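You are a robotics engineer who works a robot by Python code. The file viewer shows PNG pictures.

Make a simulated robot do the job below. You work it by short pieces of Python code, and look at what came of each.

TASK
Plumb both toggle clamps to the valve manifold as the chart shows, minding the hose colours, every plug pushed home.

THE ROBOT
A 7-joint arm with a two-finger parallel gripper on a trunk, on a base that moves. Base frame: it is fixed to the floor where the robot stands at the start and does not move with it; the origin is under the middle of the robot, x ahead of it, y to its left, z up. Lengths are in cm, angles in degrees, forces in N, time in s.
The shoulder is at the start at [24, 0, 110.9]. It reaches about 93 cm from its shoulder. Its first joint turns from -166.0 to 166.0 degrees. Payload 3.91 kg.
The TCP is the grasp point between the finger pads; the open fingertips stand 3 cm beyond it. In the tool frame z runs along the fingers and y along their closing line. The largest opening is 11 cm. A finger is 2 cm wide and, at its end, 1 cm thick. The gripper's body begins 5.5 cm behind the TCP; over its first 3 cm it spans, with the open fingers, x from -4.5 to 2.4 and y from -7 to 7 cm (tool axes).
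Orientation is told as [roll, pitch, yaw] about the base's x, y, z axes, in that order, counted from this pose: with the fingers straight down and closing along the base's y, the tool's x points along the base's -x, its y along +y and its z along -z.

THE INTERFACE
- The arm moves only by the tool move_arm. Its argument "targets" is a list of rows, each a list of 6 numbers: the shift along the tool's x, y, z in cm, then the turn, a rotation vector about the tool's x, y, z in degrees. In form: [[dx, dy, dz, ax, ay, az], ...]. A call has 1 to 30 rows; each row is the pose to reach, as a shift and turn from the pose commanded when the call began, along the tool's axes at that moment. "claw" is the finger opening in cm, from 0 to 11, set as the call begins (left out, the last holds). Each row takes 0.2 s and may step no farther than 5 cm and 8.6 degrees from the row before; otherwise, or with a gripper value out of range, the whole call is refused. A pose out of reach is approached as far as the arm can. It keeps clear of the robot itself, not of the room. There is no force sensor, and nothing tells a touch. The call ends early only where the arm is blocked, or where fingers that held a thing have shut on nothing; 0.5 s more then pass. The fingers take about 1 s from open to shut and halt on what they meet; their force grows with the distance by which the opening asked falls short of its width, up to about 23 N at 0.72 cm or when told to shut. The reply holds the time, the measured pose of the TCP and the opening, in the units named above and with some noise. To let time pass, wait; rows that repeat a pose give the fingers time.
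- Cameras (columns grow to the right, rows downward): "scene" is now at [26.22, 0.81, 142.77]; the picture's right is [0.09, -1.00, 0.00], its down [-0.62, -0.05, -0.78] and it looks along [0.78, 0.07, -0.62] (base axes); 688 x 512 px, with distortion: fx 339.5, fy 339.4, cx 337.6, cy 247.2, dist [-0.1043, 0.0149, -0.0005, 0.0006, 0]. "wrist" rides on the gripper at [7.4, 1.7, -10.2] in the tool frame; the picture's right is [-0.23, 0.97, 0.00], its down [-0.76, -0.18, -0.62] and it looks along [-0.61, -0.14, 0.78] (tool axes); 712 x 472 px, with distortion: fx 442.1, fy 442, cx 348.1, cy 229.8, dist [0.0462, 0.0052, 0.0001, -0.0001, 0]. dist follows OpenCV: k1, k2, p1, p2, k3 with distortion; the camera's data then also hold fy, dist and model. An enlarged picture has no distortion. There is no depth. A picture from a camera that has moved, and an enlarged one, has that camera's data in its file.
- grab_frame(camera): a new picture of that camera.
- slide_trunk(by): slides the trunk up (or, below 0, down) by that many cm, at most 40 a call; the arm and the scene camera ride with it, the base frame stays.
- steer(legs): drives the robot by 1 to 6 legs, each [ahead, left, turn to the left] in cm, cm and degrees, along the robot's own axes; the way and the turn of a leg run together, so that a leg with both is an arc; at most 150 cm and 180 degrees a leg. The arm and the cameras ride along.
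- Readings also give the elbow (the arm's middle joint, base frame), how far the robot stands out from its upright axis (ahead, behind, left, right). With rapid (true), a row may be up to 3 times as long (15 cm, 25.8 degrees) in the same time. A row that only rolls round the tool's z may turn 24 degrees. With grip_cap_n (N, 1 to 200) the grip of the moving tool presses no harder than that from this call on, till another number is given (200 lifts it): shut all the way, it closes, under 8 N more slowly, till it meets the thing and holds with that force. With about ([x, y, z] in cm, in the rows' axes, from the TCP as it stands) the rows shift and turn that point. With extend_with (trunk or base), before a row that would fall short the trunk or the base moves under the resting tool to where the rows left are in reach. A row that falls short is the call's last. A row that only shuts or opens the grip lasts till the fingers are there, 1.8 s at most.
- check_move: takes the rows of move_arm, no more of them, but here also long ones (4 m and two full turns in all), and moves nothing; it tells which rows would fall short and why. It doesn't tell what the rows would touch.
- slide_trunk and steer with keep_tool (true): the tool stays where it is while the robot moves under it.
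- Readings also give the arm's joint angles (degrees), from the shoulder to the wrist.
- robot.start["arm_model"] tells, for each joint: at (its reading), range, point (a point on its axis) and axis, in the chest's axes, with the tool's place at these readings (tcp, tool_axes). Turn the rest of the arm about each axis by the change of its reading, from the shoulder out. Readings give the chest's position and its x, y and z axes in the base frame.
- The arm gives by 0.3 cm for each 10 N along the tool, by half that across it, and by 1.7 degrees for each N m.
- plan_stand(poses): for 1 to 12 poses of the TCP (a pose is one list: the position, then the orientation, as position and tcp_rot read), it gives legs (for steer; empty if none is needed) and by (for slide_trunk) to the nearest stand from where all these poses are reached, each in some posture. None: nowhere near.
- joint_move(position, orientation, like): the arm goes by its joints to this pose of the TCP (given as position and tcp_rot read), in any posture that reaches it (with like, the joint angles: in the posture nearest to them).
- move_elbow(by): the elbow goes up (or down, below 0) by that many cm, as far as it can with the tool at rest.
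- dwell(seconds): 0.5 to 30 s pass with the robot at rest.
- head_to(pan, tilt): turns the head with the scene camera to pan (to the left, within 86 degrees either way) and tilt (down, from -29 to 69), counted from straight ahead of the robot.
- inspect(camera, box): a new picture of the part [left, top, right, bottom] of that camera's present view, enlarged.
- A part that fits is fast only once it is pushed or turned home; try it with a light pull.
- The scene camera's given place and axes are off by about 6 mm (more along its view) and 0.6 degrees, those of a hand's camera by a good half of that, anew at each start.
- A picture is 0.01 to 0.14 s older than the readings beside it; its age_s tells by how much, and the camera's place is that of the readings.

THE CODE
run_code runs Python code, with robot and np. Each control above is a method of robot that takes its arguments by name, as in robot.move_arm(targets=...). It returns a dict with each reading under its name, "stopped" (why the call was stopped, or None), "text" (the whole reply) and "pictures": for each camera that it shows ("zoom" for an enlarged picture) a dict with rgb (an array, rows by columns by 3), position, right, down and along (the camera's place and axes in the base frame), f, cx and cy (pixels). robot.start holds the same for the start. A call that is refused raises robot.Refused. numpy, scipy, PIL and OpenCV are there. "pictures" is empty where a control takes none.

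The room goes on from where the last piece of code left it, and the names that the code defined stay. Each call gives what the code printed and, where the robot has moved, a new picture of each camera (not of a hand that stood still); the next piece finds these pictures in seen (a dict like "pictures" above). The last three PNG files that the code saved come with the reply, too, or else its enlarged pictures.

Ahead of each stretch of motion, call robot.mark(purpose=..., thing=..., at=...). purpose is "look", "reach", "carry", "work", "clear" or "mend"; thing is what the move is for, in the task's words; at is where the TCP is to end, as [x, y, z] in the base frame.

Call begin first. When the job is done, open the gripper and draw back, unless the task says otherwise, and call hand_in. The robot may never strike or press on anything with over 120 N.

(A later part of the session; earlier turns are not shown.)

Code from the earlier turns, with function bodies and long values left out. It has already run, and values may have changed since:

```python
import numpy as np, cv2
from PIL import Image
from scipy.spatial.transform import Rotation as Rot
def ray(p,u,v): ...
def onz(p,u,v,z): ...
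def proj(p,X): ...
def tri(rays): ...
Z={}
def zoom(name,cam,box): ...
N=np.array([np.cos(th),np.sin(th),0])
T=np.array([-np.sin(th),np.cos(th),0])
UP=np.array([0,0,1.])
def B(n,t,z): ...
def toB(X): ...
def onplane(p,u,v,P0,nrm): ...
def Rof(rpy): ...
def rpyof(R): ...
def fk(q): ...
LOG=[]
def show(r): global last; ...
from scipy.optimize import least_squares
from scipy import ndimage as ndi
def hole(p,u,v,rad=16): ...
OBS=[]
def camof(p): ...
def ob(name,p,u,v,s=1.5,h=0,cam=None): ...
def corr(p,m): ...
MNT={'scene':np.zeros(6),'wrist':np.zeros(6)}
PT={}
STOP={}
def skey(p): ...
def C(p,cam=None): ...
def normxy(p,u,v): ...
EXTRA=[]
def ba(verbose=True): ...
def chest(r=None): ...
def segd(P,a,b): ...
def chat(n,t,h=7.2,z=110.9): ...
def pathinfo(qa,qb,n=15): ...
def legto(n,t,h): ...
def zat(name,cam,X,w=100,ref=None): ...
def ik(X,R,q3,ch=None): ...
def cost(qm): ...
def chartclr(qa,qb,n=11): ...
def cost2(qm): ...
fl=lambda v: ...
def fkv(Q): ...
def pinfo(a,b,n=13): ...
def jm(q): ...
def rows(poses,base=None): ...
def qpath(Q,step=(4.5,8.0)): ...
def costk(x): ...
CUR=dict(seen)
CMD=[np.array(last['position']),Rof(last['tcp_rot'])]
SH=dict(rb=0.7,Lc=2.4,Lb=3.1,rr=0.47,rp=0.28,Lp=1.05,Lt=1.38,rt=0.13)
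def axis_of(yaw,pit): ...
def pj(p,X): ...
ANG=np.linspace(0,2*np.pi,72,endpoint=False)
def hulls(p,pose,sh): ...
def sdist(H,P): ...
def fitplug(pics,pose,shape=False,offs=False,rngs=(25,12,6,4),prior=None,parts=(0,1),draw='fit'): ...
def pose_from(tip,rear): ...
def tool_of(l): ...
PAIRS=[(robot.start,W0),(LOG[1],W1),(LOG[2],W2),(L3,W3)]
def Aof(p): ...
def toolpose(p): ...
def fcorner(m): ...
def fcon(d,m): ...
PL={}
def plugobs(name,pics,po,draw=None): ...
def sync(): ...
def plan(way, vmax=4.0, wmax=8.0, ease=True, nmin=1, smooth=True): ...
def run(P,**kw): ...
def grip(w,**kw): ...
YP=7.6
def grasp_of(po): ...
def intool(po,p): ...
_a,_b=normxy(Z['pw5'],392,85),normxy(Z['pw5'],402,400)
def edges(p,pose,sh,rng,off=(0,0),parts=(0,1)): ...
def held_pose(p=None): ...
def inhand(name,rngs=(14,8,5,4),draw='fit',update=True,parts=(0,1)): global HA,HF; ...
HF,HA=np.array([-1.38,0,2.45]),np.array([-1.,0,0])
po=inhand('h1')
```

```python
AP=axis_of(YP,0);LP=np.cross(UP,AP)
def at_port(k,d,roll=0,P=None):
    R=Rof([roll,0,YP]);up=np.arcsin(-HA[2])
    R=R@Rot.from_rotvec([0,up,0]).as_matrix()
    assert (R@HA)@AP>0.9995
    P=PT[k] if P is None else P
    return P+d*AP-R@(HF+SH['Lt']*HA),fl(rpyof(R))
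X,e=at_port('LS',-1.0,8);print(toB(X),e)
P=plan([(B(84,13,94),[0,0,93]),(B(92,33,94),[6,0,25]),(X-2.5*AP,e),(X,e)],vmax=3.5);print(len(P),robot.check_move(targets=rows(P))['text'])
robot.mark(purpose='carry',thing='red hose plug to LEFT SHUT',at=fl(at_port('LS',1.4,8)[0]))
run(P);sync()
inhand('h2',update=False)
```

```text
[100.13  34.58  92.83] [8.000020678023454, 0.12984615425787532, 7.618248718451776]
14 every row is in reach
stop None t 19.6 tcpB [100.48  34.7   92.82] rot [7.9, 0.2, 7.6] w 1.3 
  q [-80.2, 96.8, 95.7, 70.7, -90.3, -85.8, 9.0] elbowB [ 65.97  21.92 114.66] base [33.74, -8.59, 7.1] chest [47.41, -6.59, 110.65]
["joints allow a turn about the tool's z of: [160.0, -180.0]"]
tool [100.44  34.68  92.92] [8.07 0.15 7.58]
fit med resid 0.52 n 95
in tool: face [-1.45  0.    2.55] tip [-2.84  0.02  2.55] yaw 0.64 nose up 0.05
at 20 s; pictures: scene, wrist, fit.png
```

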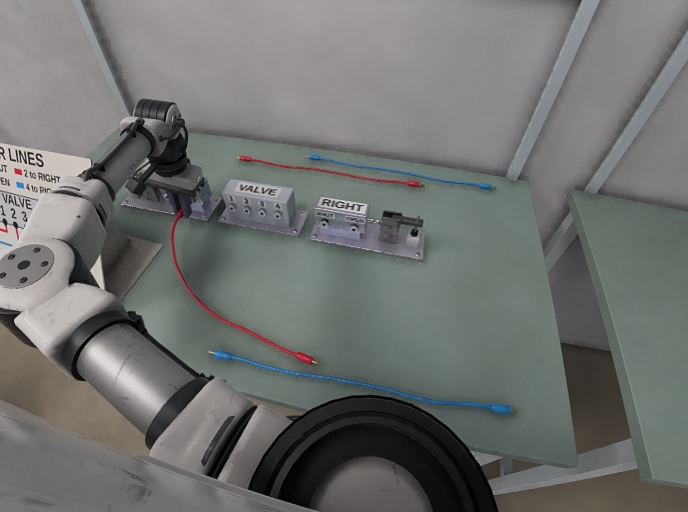

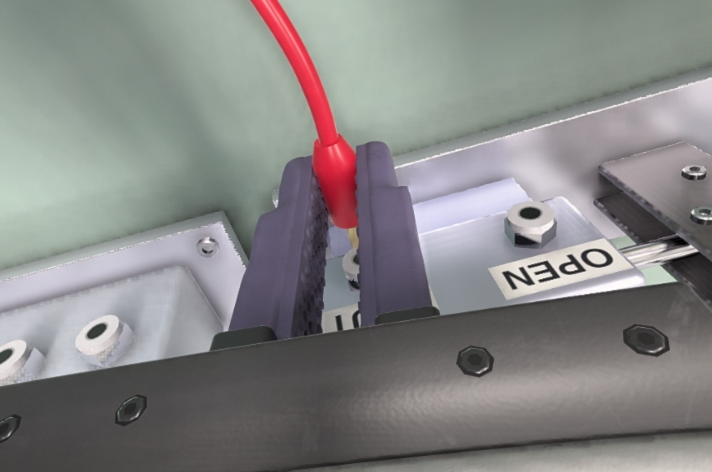

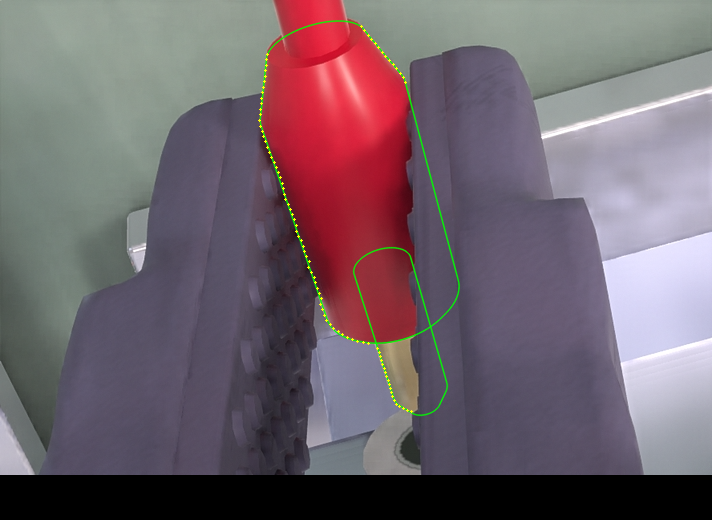

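```python
PAIRS.append((LOG[-1],CUR['wrist']))
def seeport(k,name,w=150):
    p=zat(name,'wrist',PT[k],w);uv=pj(C(p),PT[k]);r=0.36*p['f']/((PT[k]-p['position'])@p['along'])
    g=ndi.gaussian_filter(p['rgb'].astype(float).mean(2),r*.35);yy,xx=np.mgrid[:g.shape[0],:g.shape[1]]
    g[np.hypot(xx-uv[0],yy-uv[1])>1.0*r]=999;v,u=np.unravel_index(g.argmin(),g.shape)
    ob(k,p,u,v,h=int(2.6*r),cam='wrist');print(k,uv,np.array(OBS[-1][3:5]));return p
seeport('LO','w6a');seeport('V1','w6b')
ba(['LO','LS','V1','V2','V3','V4','RS','RO','rL']);print(STOP[skey(CUR['wrist'])])
def circ(P,r): return P+r*(np.cos(ANG)[:,None]*LP+np.sin(ANG)[:,None]*UP)
def overlay(k,name='ov',box=(290,205,410,285)):
    p=zoom(name,'wrist',box);p['_cam']='wrist';q=C(p);im=p['rgb'].copy()
    for r in (.36,.85): cv2.polylines(im,[np.int32(pj(q,circ(PT[k],r))*16)],True,(0,255,0),1,cv2.LINE_AA,4)
    q0=corr(p,MNT['wrist']);po=held_pose(p)
    for H in hulls(q0,po,SH)[:2]: cv2.polylines(im,[np.int32(H*16)],True,(0,255,255),1,cv2.LINE_AA,4)
    Image.fromarray(im).save(name+'.png')
def truetool(p=None):
    p=p or CUR['wrist'];return toolpose(corr(p,STOP.get(skey(p),np.zeros(6))))
def porterr(k):
    X,R=truetool();d=PT[k]-(X+R@(HF+SH['Lt']*HA));a=R@HA
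    print('port-tip (along,left,up)',np.array([d@AP,d@LP,d[2]]),'axis yaw,pitch',np.degrees([a@LP,a[2]]));return d
def inhand(name,rngs=(14,8,5,4),draw='fit',update=True,parts=(0,1)):
    global HF,HA
    if name not in Z: zoom(name,'wrist',[235,128,445,267])
    p=Z[name];p['_held']=True;p['_cam']='wrist';X,R=truetool(p);a=R@HA
    pr=lambda po:np.array([(R.T@(po[:3]-X))[1]/.03,(R.T@axis_of(*po[3:]))[1]/.01])
    po,_,_=fitplug([name],np.r_[X+R@HF,np.degrees(np.arctan2(a[1],a[0])),np.degrees(np.arcsin(a[2]))],rngs=rngs,prior=pr,draw=draw,parts=parts)
    a=R.T@axis_of(*po[3:]);F=R.T@(po[:3]-X)
    print('in tool: face',F,'tip',F+SH['Lt']*a,'yaw',np.degrees(np.arctan2(a[1],-a[0])).round(2),'nose up',np.degrees(np.arcsin(-a[2])).round(2))
    if update: HF,HA=F,a
    return po
inhand('h1',draw=None);inhand('h2',draw=None);porterr('LS');overlay('LS')
Image.fromarray(np.hstack([Z['w6a']['rgb'],Z['w6b']['rgb']])).save('ports.png')
```

```text
LO [359.68 238.01] [373.53 230.78]
V1 [350.78 238.93] [353.84 234.27]
chi2 24.3 dof 67 
mount [[-0.02 -0.19 -1.45  0.01  0.47 -0.1 ]
 [ 0.25 -0.46  0.22  0.01 -0.06  0.11]] 
sd [[0.11 0.14 0.1  0.11 0.09 0.08]
 [0.05 0.05 0.08 0.13 0.11 0.08]] 
stop rms [0.02 0.01 0.01 0.01 0.03 0.01]
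V1 [103.97  24.62  90.35] [0.04 0.04 0.09]
V2 [104.02  21.04  90.32] [0.09 0.06 0.11]
V3 [104.06  17.44  90.31] [0.09 0.05 0.11]
V4 [104.08  13.84  90.31] [0.07 0.05 0.1 ]
LO [103.88  41.44  90.33] [0.09 0.07 0.12]
LS [103.92  35.03  90.32] [0.09 0.08 0.12]
RS [104.14   3.42  90.31] [0.11 0.05 0.13]
RO [104.18  -2.99  90.31] [0.11 0.05 0.14]
rL [83.49 10.84 85.5 ] [0.03 0.04 0.09]
[-0.01  0.    0.01 -0.   -0.01  0.  ]
fit med resid 0.29 n 97
in tool: face [-1.45 -0.01  2.54] tip [-2.84 -0.01  2.53] yaw 0.12 nose up 0.19
fit med resid 0.46 n 95
in tool: face [-1.49 -0.01  2.58] tip [-2.88  0.01  2.58] yaw 0.7 nose up 0.12
port-tip (along,left,up) [ 0.61 -0.03 -0.04] axis yaw,pitch [0.65 0.07]
at 20 s; pictures: ov.png, ports.png
```

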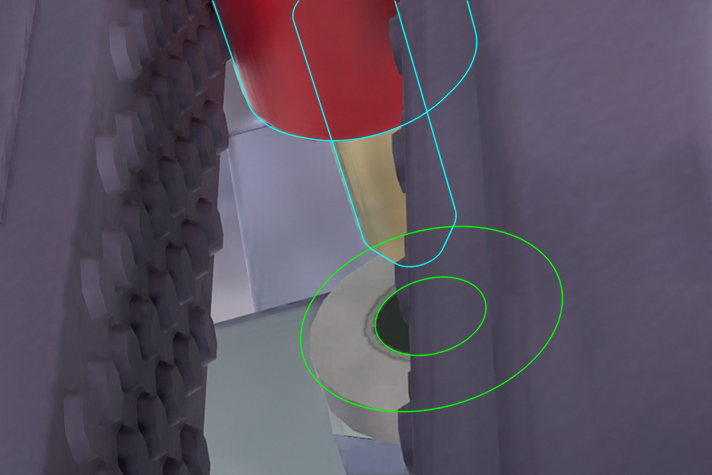

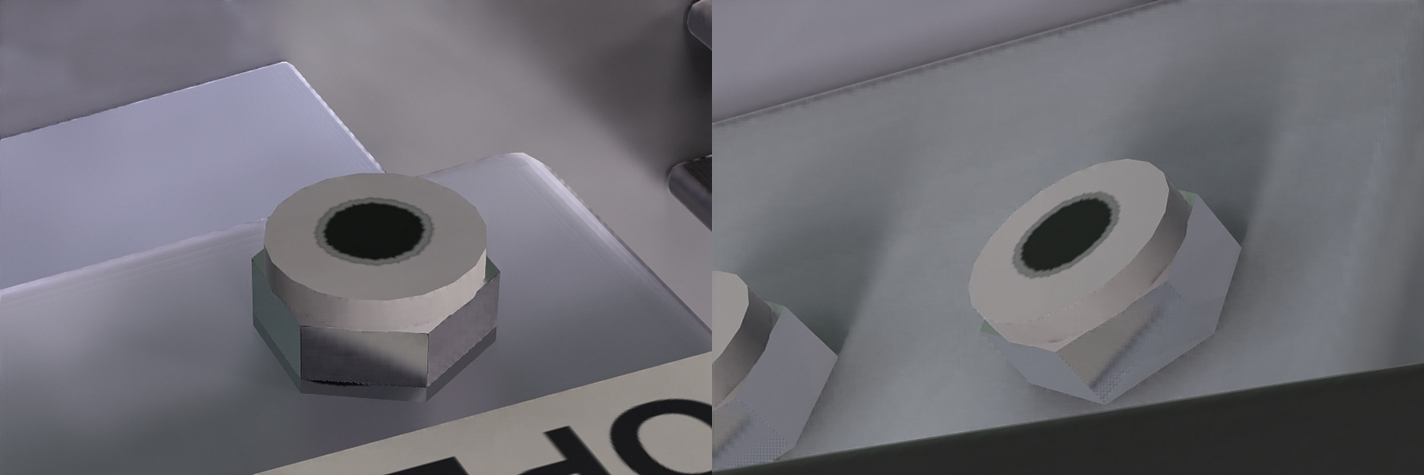

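```python
def push(k,over=0.2,step=0.45):
    d=porterr(k);al=d@AP;lat=d-al*AP;L=al+SH['Lt']+over;X0,R=CMD
    s0=max(min(al-0.25,0.8),0.0);ss=np.r_[s0,np.linspace(s0,L,int(np.ceil((L-s0)/step))+1)[1:]]
    P=[(X0+lat+s*AP,R) for s in ss]
    robot.mark(purpose='work',thing='push the plug home in '+NAMES[k],at=fl(P[-1][0]));print('cmd',toB(P[-1][0]))
    run(P);sync()
NAMES=dict(LS='LEFT SHUT',LO='LEFT OPEN',RS='RIGHT SHUT',RO='RIGHT OPEN',V1='valve port 1',V2='valve port 2',V3='valve port 3',V4='valve port 4')
push('LS')
seeport('LO','w7a');ba(False)
inhand('h3');porterr('LS');overlay('LS');zat('s7','scene',PT['LS'],70)
Image.fromarray(Z['s7']['rgb']).save('s.png')
```

```text
port-tip (along,left,up) [ 0.61 -0.03 -0.04] axis yaw,pitch [0.65 0.07]
cmd [102.64  34.66  92.88]
stop None t 21.3 tcpB [102.08  34.59  92.84] rot [7.8, 0.9, 7.8] w 1.3 
  q [-76.7, 96.1, 95.6, 66.0, -90.0, -86.9, 10.2] elbowB [ 67.76  21.42 114.03] base [33.73, -8.59, 7.1] chest [47.26, -6.57, 110.74]
["joints allow a turn about the tool's z of: [160.0, -180.0]"]
tool [102.05  34.73  92.86] [7.83 0.76 7.74]
LO [359.56 238.48] [365.26 234.85]
chi2 25.1 dof 69 
mount [[-0.02 -0.19 -1.45  0.01  0.45 -0.1 ]
 [ 0.25 -0.46  0.23  0.   -0.05  0.1 ]] 
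sd [[0.11 0.14 0.1  0.11 0.08 0.08]
 [0.05 0.05 0.07 0.13 0.11 0.08]] 
stop rms [0.02 0.01 0.01 0.01 0.03 0.01]
fit med resid 0.49 n 86
in tool: face [-1.47 -0.    2.55] tip [-2.86  0.02  2.54] yaw 0.72 nose up 0.08
port-tip (along,left,up) [-0.97 -0.05  0.01] axis yaw,pitch [ 0.83 -0.58]
at 21 s; pictures: scene, wrist, fit.png, ov.png, s.png
```

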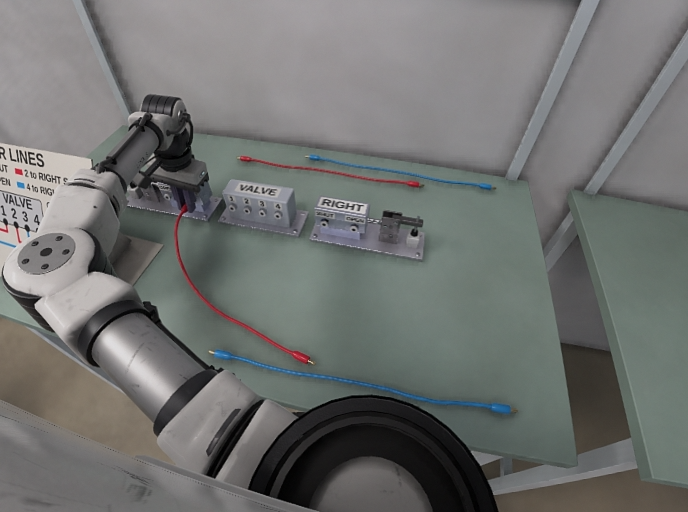

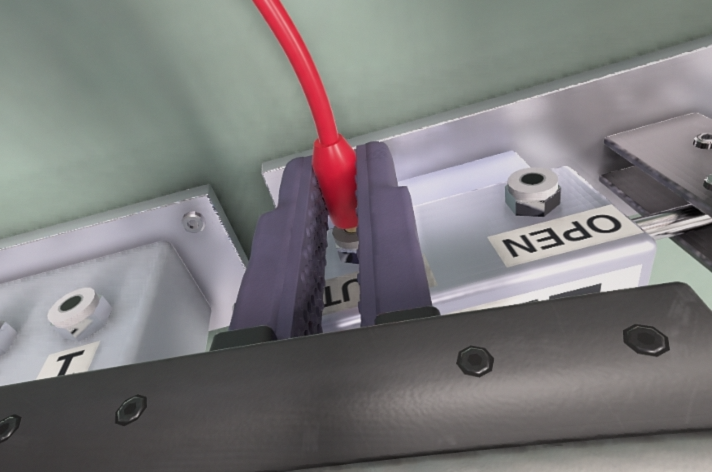

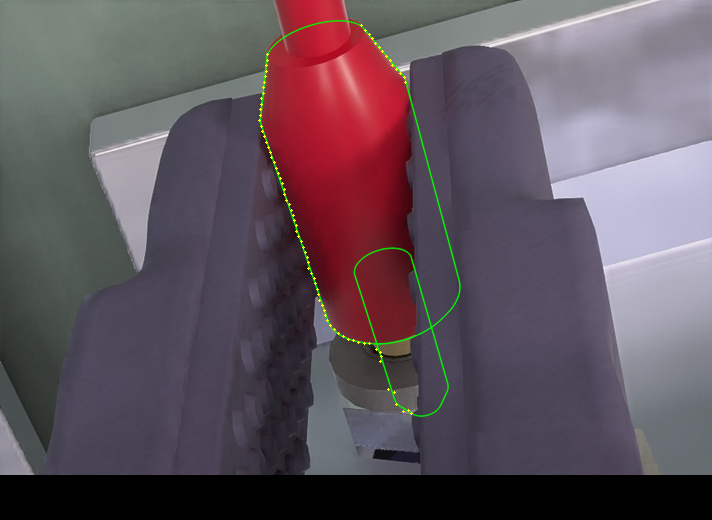

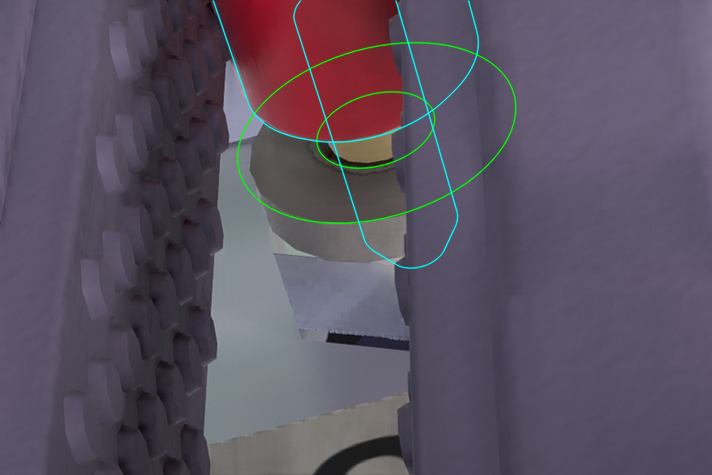

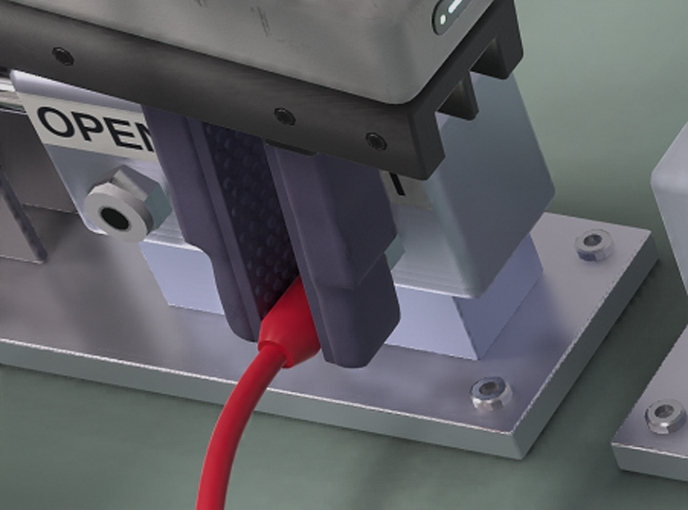

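```python
def along(ss,**kw):
    X0,R=CMD;r=run([(X0+s*AP,R) for s in ss],**kw);sync();return r
along([0.3,0.6])
seeport('LO','w8a');seeport('V1','w8b');ba(False)
inhand('h4',parts=(0,));porterr('LS');overlay('LS')
```

```text
stop None t 22.0 tcpB [102.67  34.75  92.85] rot [7.8, 1.0, 7.7] w 1.3 
  q [-75.6, 95.9, 95.6, 64.5, -89.9, -87.2, 10.6] elbowB [ 68.65  21.45 114.26] base [33.74, -8.59, 7.1] chest [47.28, -6.57, 110.74]
["joints allow a turn about the tool's z of: [160.0, -180.0]"]
tool [102.68  34.68  92.73] [7.84 0.98 7.79]
LO [358.   237.75] [342.37 242.77]
V1 [273.56 236.36] [288.85 235.45]
chi2 50.3 dof 73 
mount [[-0.04 -0.19 -1.45 -0.    0.49 -0.09]
 [ 0.26 -0.45  0.22  0.05 -0.09  0.13]] 
sd [[0.11 0.14 0.1  0.11 0.08 0.08]
 [0.05 0.05 0.07 0.13 0.11 0.08]] 
stop rms [0.02 0.01 0.04 0.01 0.03 0.01]
fit med resid 0.46 n 76
in tool: face [-1.45  0.    2.54] tip [-2.84  0.01  2.56] yaw 0.44 nose up -0.63
port-tip (along,left,up) [-1.47 -0.05  0.04] axis yaw,pitch [ 0.69 -1.55]
at 22 s; pictures: scene, wrist, fit.png, ov.png
```

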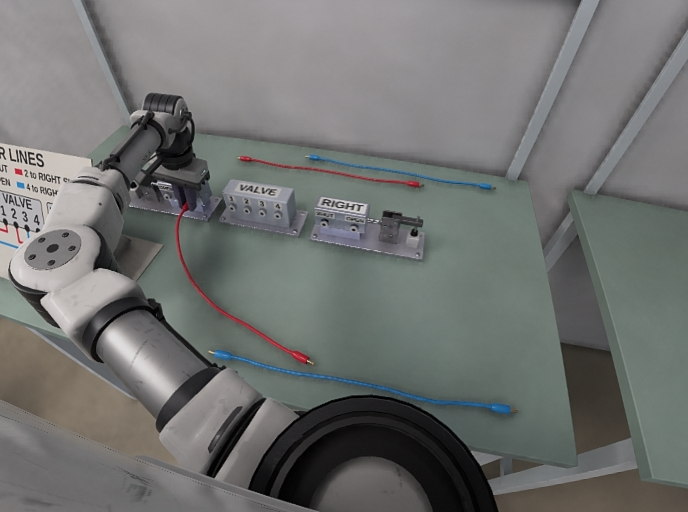

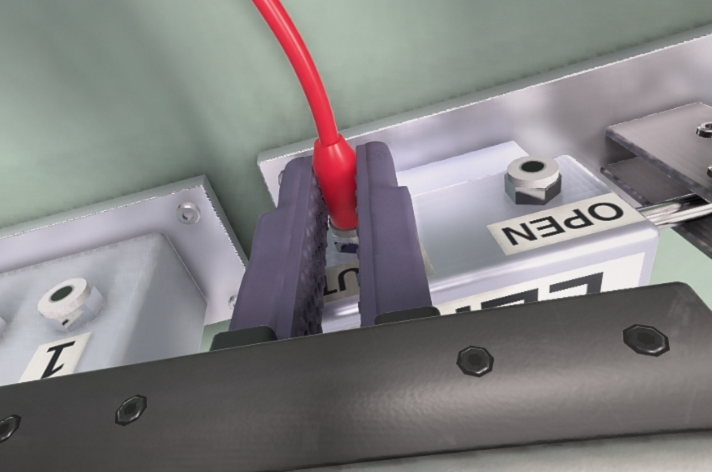

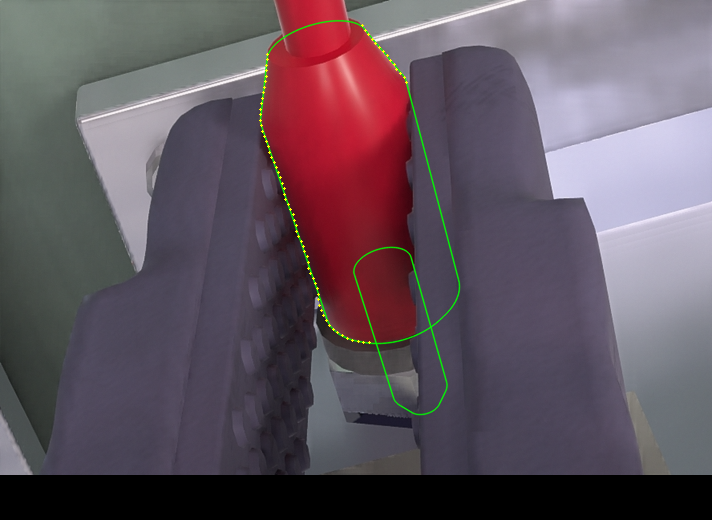

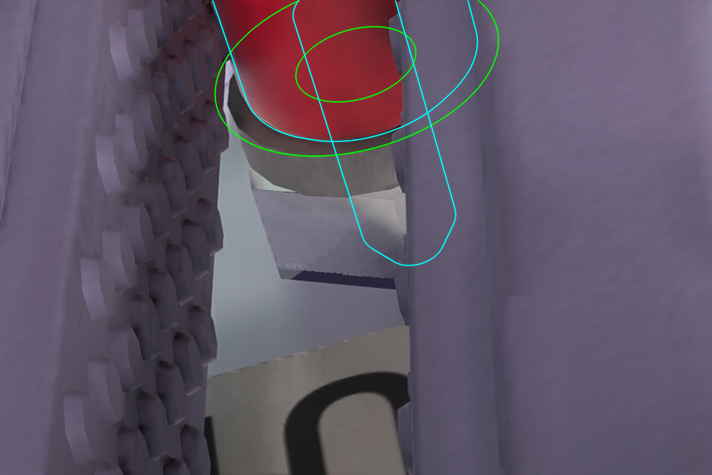

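```python
import inspect as _i
SS=np.array([.06,.06,.06,.07,.07,.07])
def ba(verbose=True):
    cnt={}
    for o in OBS: cnt.setdefault(o[0],set()).add(skey(o[1]))
    names=[n for n in cnt if len(cnt[n])>1]; obs=[o for o in OBS if o[0] in names]
    keys=sorted({skey(o[1]) for o in obs})
    X0=np.array([PT[n] if n in PT else tri([ray(o[1],o[3],o[4]) for o in obs if o[0]==n])[0] for n in names])
    ni=np.array([names.index(o[0]) for o in obs]);ki=np.array([keys.index(skey(o[1])) for o in obs]);ci=np.array([o[2]=='wrist' for o in obs]).astype(int)
    xy=np.array([normxy(o[1],o[3],o[4]) for o in obs]);sg=np.array([np.hypot(o[5]/o[1]['f'],2e-4) for o in obs])
    A=np.array([Aof(o[1]) for o in obs]);P=np.array([o[1]['position'] for o in obs])
    sm=np.array([[.4,.4,.7,.4,.4,.4],[.25,.25,.4,.25,.25,.25]])
    def un(x): return x[:12].reshape(2,6),x[12:12+6*len(keys)].reshape(-1,6),x[12+6*len(keys):].reshape(-1,3)
    def f(x):
        m,s,X=un(x);mm=m[ci]+s[ki]
        c=np.einsum('nij,ni->nj',A,X[ni]-P)-mm[:,:3]
        c=Rot.from_rotvec(np.radians(mm[:,3:])).inv().apply(c)
        r=(c[:,:2]/c[:,2:]-xy)/sg[:,None]
        d=dict(zip(names,X));ex=[np.atleast_1d(e(d,m)) for e in EXTRA]
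        return np.concatenate([r.ravel(),(m/sm).ravel(),(s/SS).ravel()]+ex)
    res=least_squares(f,np.concatenate([MNT['scene'],MNT['wrist']]+[STOP.get(k,np.zeros(6)) for k in keys]+[X0.ravel()]))
    m,s,X=un(res.x);sd=np.sqrt(np.diag(np.linalg.inv(res.jac.T@res.jac)));ms,_,Xs=un(sd)
    MNT['scene'],MNT['wrist']=m;PT.update(dict(zip(names,X)));STOP.update(dict(zip(keys,s)))
    r=res.fun[:2*len(obs)].reshape(-1,2)
    print('chi2',round(2*res.cost,1),'dof',len(res.fun)-len(res.x),'wrist mount',m[1],'this stop',STOP.get(skey(CUR['wrist'])))
    for o,e in zip(obs,r):
        if np.abs(e).max()>3: print('outlier',o[0],o[2],o[3],o[4],e)
    if verbose:
        for n,x,e in zip(names,X,Xs):
            if verbose is True or n in verbose: print(n,toB(x),e)
PORTS=['LO','LS','V1','V2','V3','V4','RS','RO']
def pcon(d,m):
    z=np.array([d[k][2] for k in PORTS]);u=(d['V1']-d['V4'])/3
    return np.r_[(z-z.mean())/.02,(d['V1']-d['V2']-u)/.01,(d['V2']-d['V3']-u)/.01]
EXTRA[:]=[fcon,pcon]
ba(PORTS);porterr('LS')
robot.mark(purpose='work',thing='light pull on the plug in LEFT SHUT',at=fl(CMD[0]-0.15*AP))
along([-0.5,-0.85])
seeport('LO','w9a');seeport('V1','w9b');ba(False)
inhand('h5',parts=(0,));porterr('LS');overlay('LS')
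```

```text
chi2 27.2 dof 87 wrist mount [ 0.23 -0.45  0.22  0.07 -0.03  0.14] this stop [ 0.03 -0.01 -0.11  0.    0.    0.03]
V1 [104.01  24.64  90.26] [0.05 0.04 0.09]
V2 [104.03  21.04  90.26] [0.05 0.04 0.09]
V3 [104.06  17.43  90.27] [0.05 0.04 0.1 ]
V4 [104.08  13.83  90.26] [0.05 0.04 0.1 ]
LO [103.91  41.45  90.27] [0.06 0.06 0.1 ]
LS [103.94  35.03  90.26] [0.06 0.05 0.1 ]
RS [104.13   3.41  90.27] [0.06 0.05 0.1 ]
RO [104.17  -2.99  90.27] [0.07 0.05 0.1 ]
port-tip (along,left,up) [-1.47 -0.06  0.03] axis yaw,pitch [ 0.69 -1.54]
stop None t 22.8 tcpB [102.62  34.73  92.81] rot [8.3, -0.1, 7.8] w 1.3 
  q [-76.9, 96.0, 95.2, 66.5, -89.4, -86.1, 9.8] elbowB [ 68.1   21.55 114.26] base [33.77, -8.58, 7.1] chest [47.51, -6.63, 110.72]
["joints allow a turn about the tool's z of: [160.0, -180.0]"]
tool [102.57  34.63  92.7 ] [ 8.23 -0.23  7.65]
LO [358.68 239.68] [346.04 239.21]
V1 [288.67 236.64] [286.19 233.83]
chi2 28.9 dof 91 wrist mount [ 0.23 -0.45  0.21  0.08 -0.03  0.15] this stop [ 0.04  0.01 -0.05 -0.    0.01  0.01]
fit med resid 0.51 n 76
in tool: face [-1.44 -0.    2.53] tip [-2.83  0.01  2.55] yaw 0.5 nose up -0.85
port-tip (along,left,up) [-1.46 -0.04  0.01] axis yaw,pitch [ 0.67 -0.54]
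at 23 s; pictures: scene, wrist, fit.png, ov.png
```

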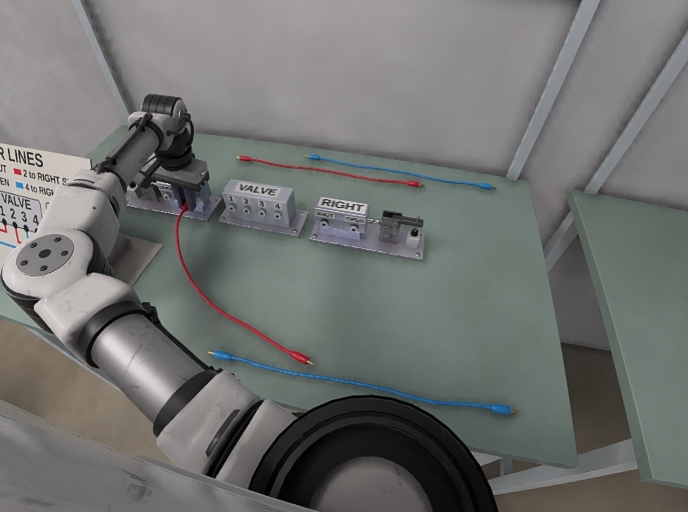

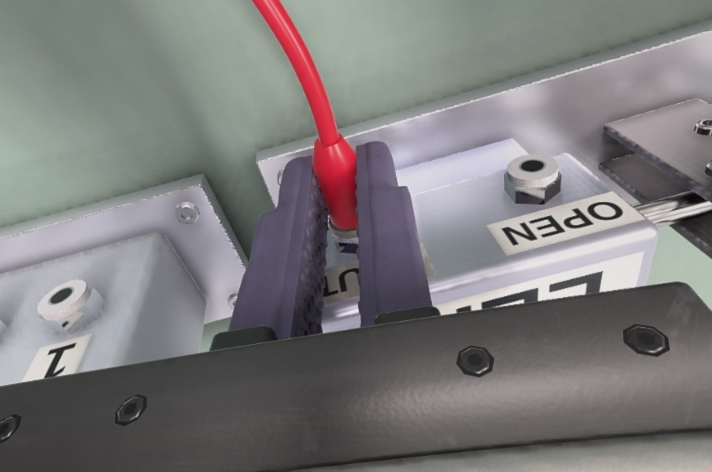

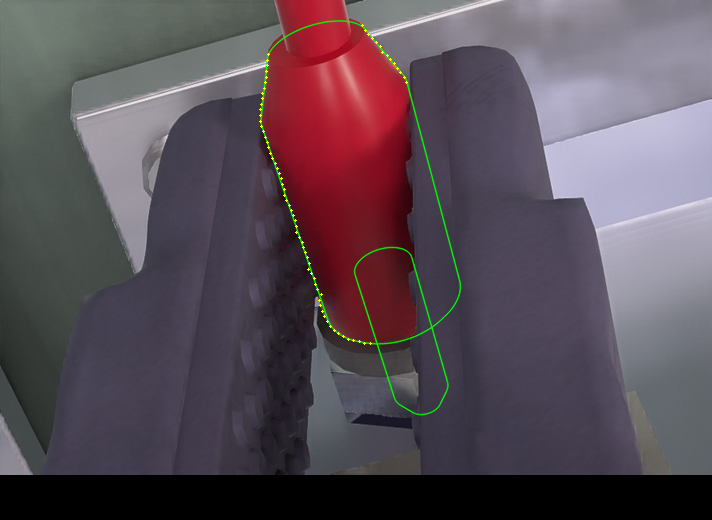

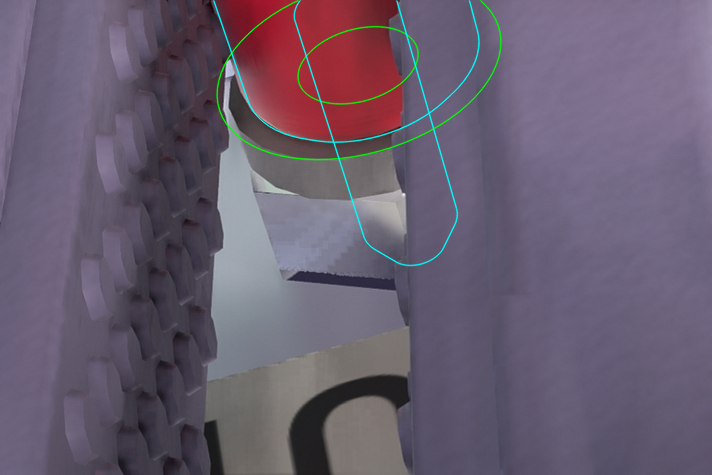

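```python
ZP=float((PT['rL'][2]+PT['bL'][2])/2);print(ZP)
def lying(name,cam,tipuv=None,rearuv=None,po=None,w=None,zs=.02,ps=.3,rngs=(20,10,6,4)):
    if po is None:
        q=C(CUR[cam],cam);po=pose_from(onz(q,*tipuv,ZP),onz(q,*rearuv,ZP))
    ctr=po[:3]-0.8*axis_of(*po[3:]);q=CUR[cam]
    if w is None: w=90 if cam=='scene' else int(np.clip(q['f']*8.2/((ctr-q['position'])@q['along']),120,260))
    zat(name,cam,ctr,w)
    po,_,_=fitplug([name],po,rngs=rngs,prior=lambda po:np.array([(po[2]-ZP)/zs,po[4]/ps]))
    print('plug face',toB(po[:3]),'yaw,pitch',po[3:]);return po
poT=lying('t1','scene',(313,363),(294,354))
G,e=grasp_of(poT);print(toB(G),e)
P=plan([(CMD[0]+B(-0.3,-0.9,6.5),[8,0,7.6]),(G+B(3,3,11),[0,0,e[2]+10]),(G+4*UP,e)]);print(len(P),robot.check_move(targets=rows(P+[(G,Rof(e))]))['text'])
```

```text
85.45276323318123
fit med resid 0.43 n 178
plug face [76.72 -0.93 85.44] yaw,pitch [-96.61   0.18]
[77.04  0.38 87.89] [0, 0, -96.60624834229888]
16 would fall short: row 15, 16, 17 (row 15: joint 4 at its end (1 is at the shoulder); short by 2.5 cm and 4.0 degrees; the last pose is in reach with the trunk moved by -15.0 cm; with extend_with the robot looks for a place from which the rows are in reach)
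at 23 s; pictures: scene, wrist, fit.png
```

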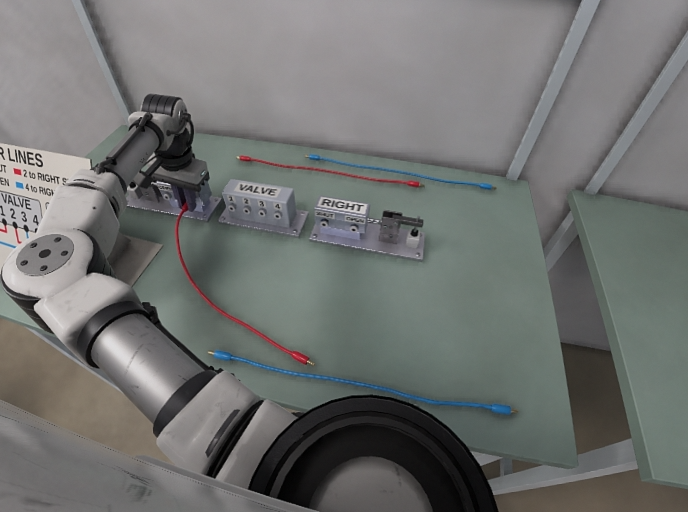

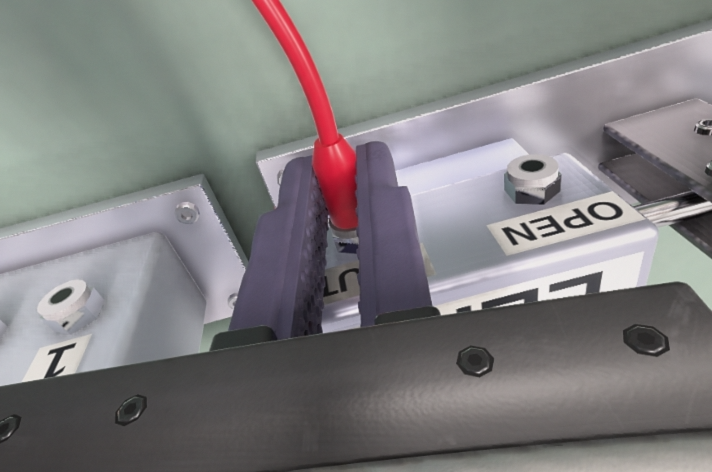

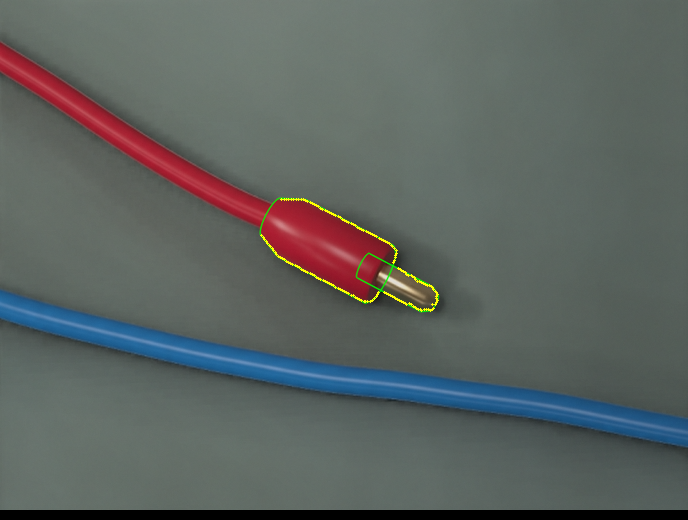

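```python
def release(k,w=2.6):
    robot.mark(purpose='clear',thing='plug in '+NAMES[k],at=fl(CMD[0]+4*UP))
    grip(w);CMD[0]=CMD[0]-0.15*AP
release('LS')
leg=legto(49.5,-10,7.1);print(leg)
dB=leg[0]*N+leg[1]*T
P=plan([(CMD[0]+B(-0.2,-1.0,7),[8,0,7.6]),(B(94,22,102),[2,0,-30]),(G-dB+9*UP,e)],vmax=4.5);print(len(P),robot.check_move(targets=rows(P))['text'])
robot.mark(purpose='reach',thing='free plug of the first red hose',at=fl(G))
run(P)
show(robot.steer(legs=[leg]));sync()
zat('s10','scene',PT['LS'],70);Image.fromarray(Z['s10']['rgb']).save('s.png')
poT=lying('t1w','wrist',po=poT)
```

```text
stop None t 23.7 tcpB [102.3   34.64  92.81] rot [8.1, 0.3, 7.7] w 2.56 
  q [-77.0, 96.0, 95.2, 66.7, -89.6, -86.6, 9.8] elbowB [ 67.73  21.67 114.48] base [33.73, -8.59, 7.1] chest [47.36, -6.6, 110.8]
["joints allow a turn about the tool's z of: [160.0, -180.0]"]
[-6.942241688809974, 2.7796181418722554, 0.0]
16 every row is in reach
stop None t 27.3 tcpB [84.11 -2.47 97.4 ] rot [-0.2, -0.1, -96.5] w 2.56 
  q [-91.7, 97.2, 78.4, 141.4, -103.8, -91.5, 53.1] elbowB [ 58.75  23.35 116.22] base [33.74, -8.59, 7.1] chest [47.34, -6.57, 111.01]
["joints allow a turn about the tool's z of: [120.0, -120.0]"]
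stop None t 28.6 tcpB [77.49  0.17 97.64] rot [-0.2, -0.1, -96.5] w 2.56 
  q [-91.8, 97.2, 78.4, 141.3, -103.9, -91.6, 53.1] elbowB [ 52.25  26.03 116.2 ] base [26.6, -6.7, 6.8] chest [40.44, -4.69, 110.94]
tool [77.48  0.2  97.58] [ -0.11  -0.37 -96.46]
fit med resid 0.26 n 180
plug face [76.62 -1.12 85.5 ] yaw,pitch [-96.21   0.04]
at 29 s; pictures: scene, wrist, s.png, fit.png
```

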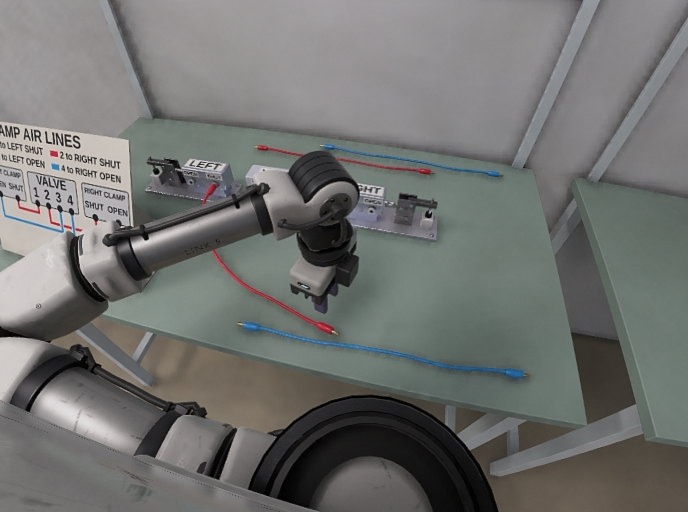

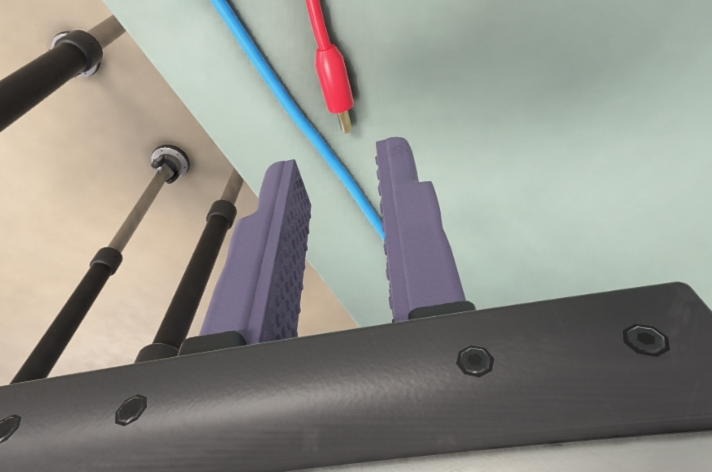

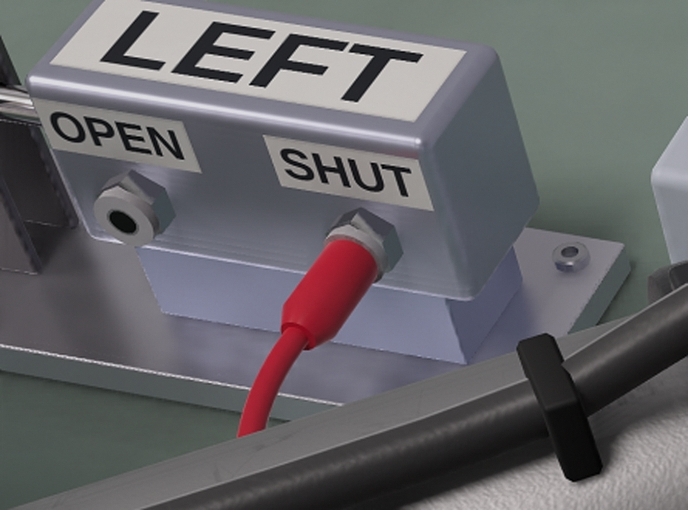

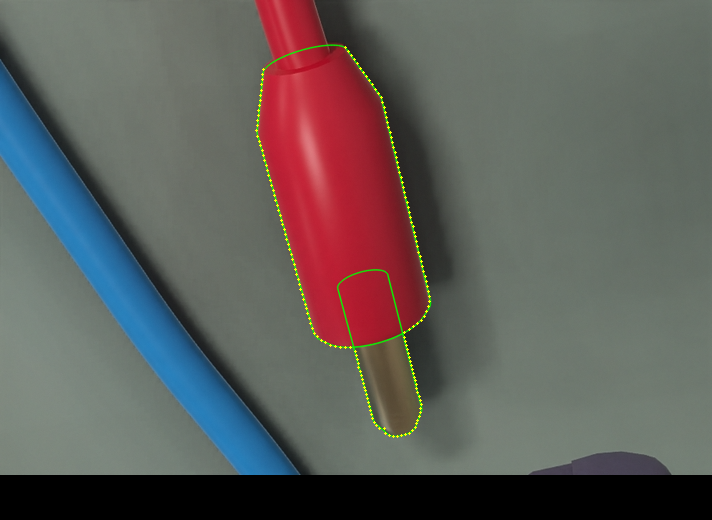

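```python
poT[2]=ZP;G,e=grasp_of(poT);yv=Rof(e)[:,1];print(toB(G),e,toB(yv))
G2=G+0.15*yv-0.05*UP
run(plan([(G2+4*UP,e),(G2,e)],vmax=2.5),claw=2.2);sync()
poT=lying('t1x','wrist',po=poT,zs=.07);intool(poT,'t1x')
```

```text
[76.94  0.2  87.9 ] [0, 0, -96.20931562410098] [ 0.97 -0.23  0.  ]
stop None t 30.1 tcpB [77.07  0.23 88.02] rot [-0.2, 0.0, -96.2] w 2.17 
  q [-91.3, 91.2, 95.5, 143.0, -86.3, -85.8, 51.4] elbowB [ 52.2   26.34 111.18] base [26.56, -6.69, 6.8] chest [40.48, -4.67, 110.94]
["joints allow a turn about the tool's z of: [120.0, -220.0]"]
tool [77.06  0.09 88.06] [  0.    -0.12 -96.18]
fit med resid 0.18 n 167
plug face [76.47 -1.14 85.54] yaw,pitch [-96.27  -0.09]
in tool: face [-1.33 -0.29  2.52] tip [-2.72 -0.29  2.53] yaw -0.1 nose up -0.21
at 30 s; pictures: scene, wrist, fit.png
```

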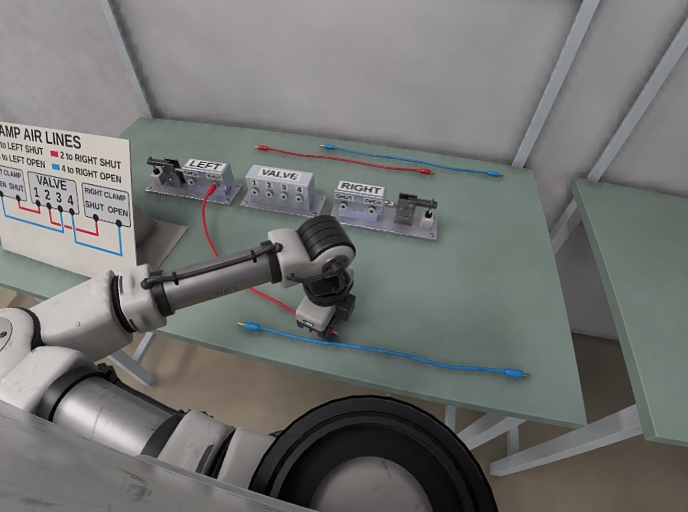

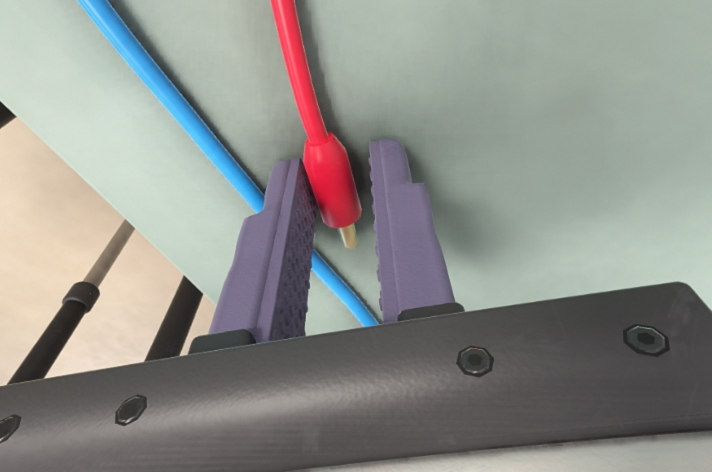

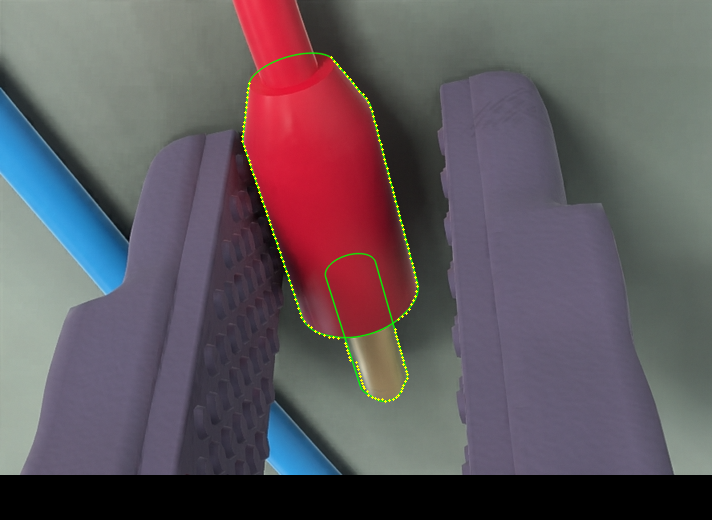

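```python
run([(CMD[0]-0.06*UP-0.1*yv,CMD[1])],claw=0);sync()
HF,HA=np.array([-1.35,0,2.48]),np.array([-1.,0,0]);inhand('h6',draw='fit0')
assert 1.15<last['gripper_width']<1.45
X,e=at_port('V1',-1.1,0);print(toB(X),e)
P=plan([(B(79,0,93.5),[0,0,-88]),(B(94,7,94),[0,0,-15]),(X-3*AP,e),(X,e)],vmax=3.8);print(len(P),robot.check_move(targets=rows(P))['text'])
robot.mark(purpose='carry',thing='red hose plug to valve port 1',at=fl(at_port('V1',1.4)[0]))
run(P);sync()
seeport('V2','w11a');seeport('V3','w11b');seeport('V4','w11c');ba(['V1'])
inhand('h7');porterr('V1');overlay('V1')
```

```text
stop None t 30.7 tcpB [77.15  0.19 88.05] rot [-0.1, 0.0, -96.2] w 1.29 
  q [-91.6, 91.2, 95.5, 143.3, -86.3, -85.8, 51.3] elbowB [ 52.15  26.52 111.59] base [26.56, -6.69, 6.8] chest [40.49, -4.66, 110.92]
["joints allow a turn about the tool's z of: [120.0, -220.0]"]
tool [77.1   0.08 87.95] [  0.11  -0.03 -96.19]
fit med resid 0.44 n 97
in tool: face [-1.26  0.04  2.48] tip [-2.65  0.08  2.48] yaw 1.57 nose up -0.01
[100.26  24.53  92.73] [0.0, -0.00927729276574873, 7.600000000000001]
17 every row is in reach
stop stopped in row 5: the held thing left the tool; the commanded pose is now the measured one t 31.9 tcpB [82.95  2.03 92.99] rot [-0.3, 0.2, -67.9] w 0.0 
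  q [-85.9, 95.0, 87.4, 132.1, -95.6, -88.8, 28.6] elbowB [ 55.54  25.64 114.19] base [26.56, -6.69, 6.8] chest [40.46, -4.65, 110.88]
["joints allow a turn about the tool's z of: [140.0, -200.0]", 'stopped in row 5: the held thing left the tool; the commanded pose is now the measured one']
tool [83.01  2.06 93.05] [ -0.21   0.09 -67.86]
code8:8: RuntimeWarning: Mean of empty slice.
  c=g[v0-1:v0+2,u0-1:u0+2].mean(); thr=c+0.35*(np.percentile(sub,90)-c)
numpy/_core/_methods.py:144: RuntimeWarning: invalid value encountered in scalar divide
  ret = ret.dtype.type(ret / rcount)
V2 [12996.06 -9409.03] [288. 237.]
V3 [ 7273.  -4043.9] [175. 175.]
V4 [ 4858.69 -1781.31] [125.5 125.5]
chi2 179780.1 dof 97 wrist mount [ -0.48 -15.63  -2.7  -42.27   8.63   5.16] this stop [ 8.21 -2.67 -4.15 -6.17  3.41  3.07]
outlier V1 scene 179.1440329218107 290.81069958847735 [7.19 0.81]
outlier V1 scene 159.11023622047244 270.6496062992126 [ 5.21 25.59]
outlier V2 scene 276.8057851239669 288.68595041322317 [13.34 -9.61]
outlier V2 scene 262.75889328063244 287.6126482213439 [10.07  1.26]
outlier V3 scene 374.29460580912865 286.42323651452284 [-2.9   4.61]
outlier V3 scene 367.8346153846154 304.5846153846154 [-15.25  -4.71]
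outlier V4 scene 471.375 284.20416666666665 [-19.2  18.3]
outlier V4 scene 474.1924528301887 321.9433962264151 [-42.88 -12.8 ]
outlier LO scene 309.45535714285717 302.84375 [  7.14 -54.76]
outlier LS scene 476.110599078341 299.3410138248848 [  1.19 -26.09]
outlier LO scene 313.42857142857144 301.44642857142856 [19.97 -0.63]
outlier LS scene 483.01785714285717 329.4419642857143 [11.21  5.72]
outlier RS scene 179.824 314.384 [-12.12  22.7 ]
outlier RO scene 354.2073170731707 310.3577235772358 [-12.49  32.58]
outlier vbL scene 83 417 [-1.49 -3.57]
outlier vbR scene 596 467 [-3.68 -1.12]
outlier lbR scene 588 420 [-3.07 -3.76]
outlier chtop scene 533 104 [4.54 2.23]
outlier V1 scene 197.28813559322035 234.60593220338984 [-5.7  29.92]
outlier V2 scene 299.73966942148763 252.69834710743802 [17.32  5.38]
outlier V3 scene 403.63157894736844 270.80161943319837 [18.33  0.22]
outlier V4 scene 508.85770750988144 289.5098814229249 [18.09 -7.38]
outlier LO scene 272.67692307692306 246.92820512820512 [-40.72   3.3 ]
outlier LS scene 434.8606965174129 275.8805970149254 [-13.88  10.78]
outlier RO scene 444.3322033898305 279.87118644067795 [ 12.45 -19.17]
outlier RS scene 240.71527777777777 244.07986111111111 [ 11.5 -12.6]
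outlier vbL scene 108 336 [2.06 4.63]
outlier lbR scene 554 413 [2.17 4.68]
outlier V4 wrist 247.59027777777777 257.5486111111111 [ 10.53 -12.25]
outlier rR wrist 308.33309342079644 388.0289373930043 [-6.28 -0.1 ]
outlier rR wrist 272.50772799338495 395.52053075740633 [ 33.15 -42.96]
outlier rR scene 381.7760319260842 123.67406969164708 [2.   9.26]
outlier rR scene 357.2382765262929 131.3803984715067 [33.54  9.81]
outlier rR scene 356.37975633734624 133.83508525896738 [ 12.18 -39.96]
outlier bR wrist 402.6714275445594 57.37512762009805 [ 7.11 -5.32]
outlier bR wrist 303.5355224835099 109.59780036781257 [-39.09  28.92]
outlier bR scene 282.23606112288047 383.44596808394823 [-23.71   4.93]
outlier bR scene 305.68455419550077 371.4076329021323 [-21.18  -0.13]
outlier bR scene 329.9425157662375 370.76671681235933 [-10.28 -12.3 ]
outlier rL wrist 342.06927264248446 244.89441204906424 [14.1  2. ]
outlier rL wrist 356.75254681988537 278.930817170494 [-8.14  2.36]
outlier rL scene 464.8211805875123 126.05213870432567 [ 26.19 -21.3 ]
outlier rL scene 390.5291027836144 127.3653053341933 [-15.72 -18.07]
outlier rL scene 391.88768930899903 119.25272975171397 [ 4.42 42.2 ]
outlier bL wrist 437.0379892432106 241.84067003619407 [-5.   4.1]
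outlier bL scene 221.65195851855844 381.52102602614457 [-17.06  -6.4 ]
outlier bL scene 179.42403225364038 399.4160587736776 [ 6.7  -1.91]
outlier bL scene 194.5168746226748 404.98732319509725 [14.79 19.75]
outlier V1 wrist 353.8400694272254 234.27101413339946 [0.37 5.44]
outlier LO wrist 342.3715089846287 242.769647109764 [-1.95 -6.61]
outlier V1 wrist 288.85197850512947 235.44968246213972 [ 0.77 12.14]
outlier LO wrist 346.0365364308342 239.20992608236537 [-1.88 -5.9 ]
outlier V1 wrist 286.1878885562975 233.82822933456134 [ 0.82 11.32]
outlier V2 wrist 288.0 237.0 [ -0.51 -30.2 ]
outlier V3 wrist 175.0 175.0 [ 2.17 15.8 ]
outlier V4 wrist 125.5 125.5 [ 8.64 34.93]
V1 [94.22 25.19 95.08] [0.04 0.04 0.03]
Traceback (most recent call last):
  File "code39", line 10, in <module>
    inhand('h7');porterr('V1');overlay('V1')
    ~~~~~~^^^^^^
  File "code32", line 27, in inhand
    po,_,_=fitplug([name],np.r_[X+R@HF,np.degrees(np.arctan2(a[1],a[0])),np.degrees(np.arcsin(a[2]))],rngs=rngs,prior=pr,draw=draw,parts=parts)
           ~~~~~~~^^^^^^^^^^^^^^^^^^^^^^^^^^^^^^^^^^^^^^^^^^^^^^^^^^^^^^^^^^^^^^^^^^^^^^^^^^^^^^^^^^^^^^^^^^^^^^^^^^^^^^^^^^^^^^^^^^^^^^^^^^^^^
  File "code25", line 50, in fitplug
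    res=least_squares(f,x,diff_step=None,x_scale=np.r_[.1,.1,.1,3,3,[.1]*len(ks),[3]*(len(x)-5-len(ks))],max_nfev=25);x=res.x
  File "code25", line 46, in f
    r=np.concatenate(r);c=max(.7,rng/6);r=np.sign(r)*c*np.sqrt(np.log1p((r/c)**2))
ValueError: need at least one array to concatenate
at 32 s; pictures: scene, wrist, fit0.png
```

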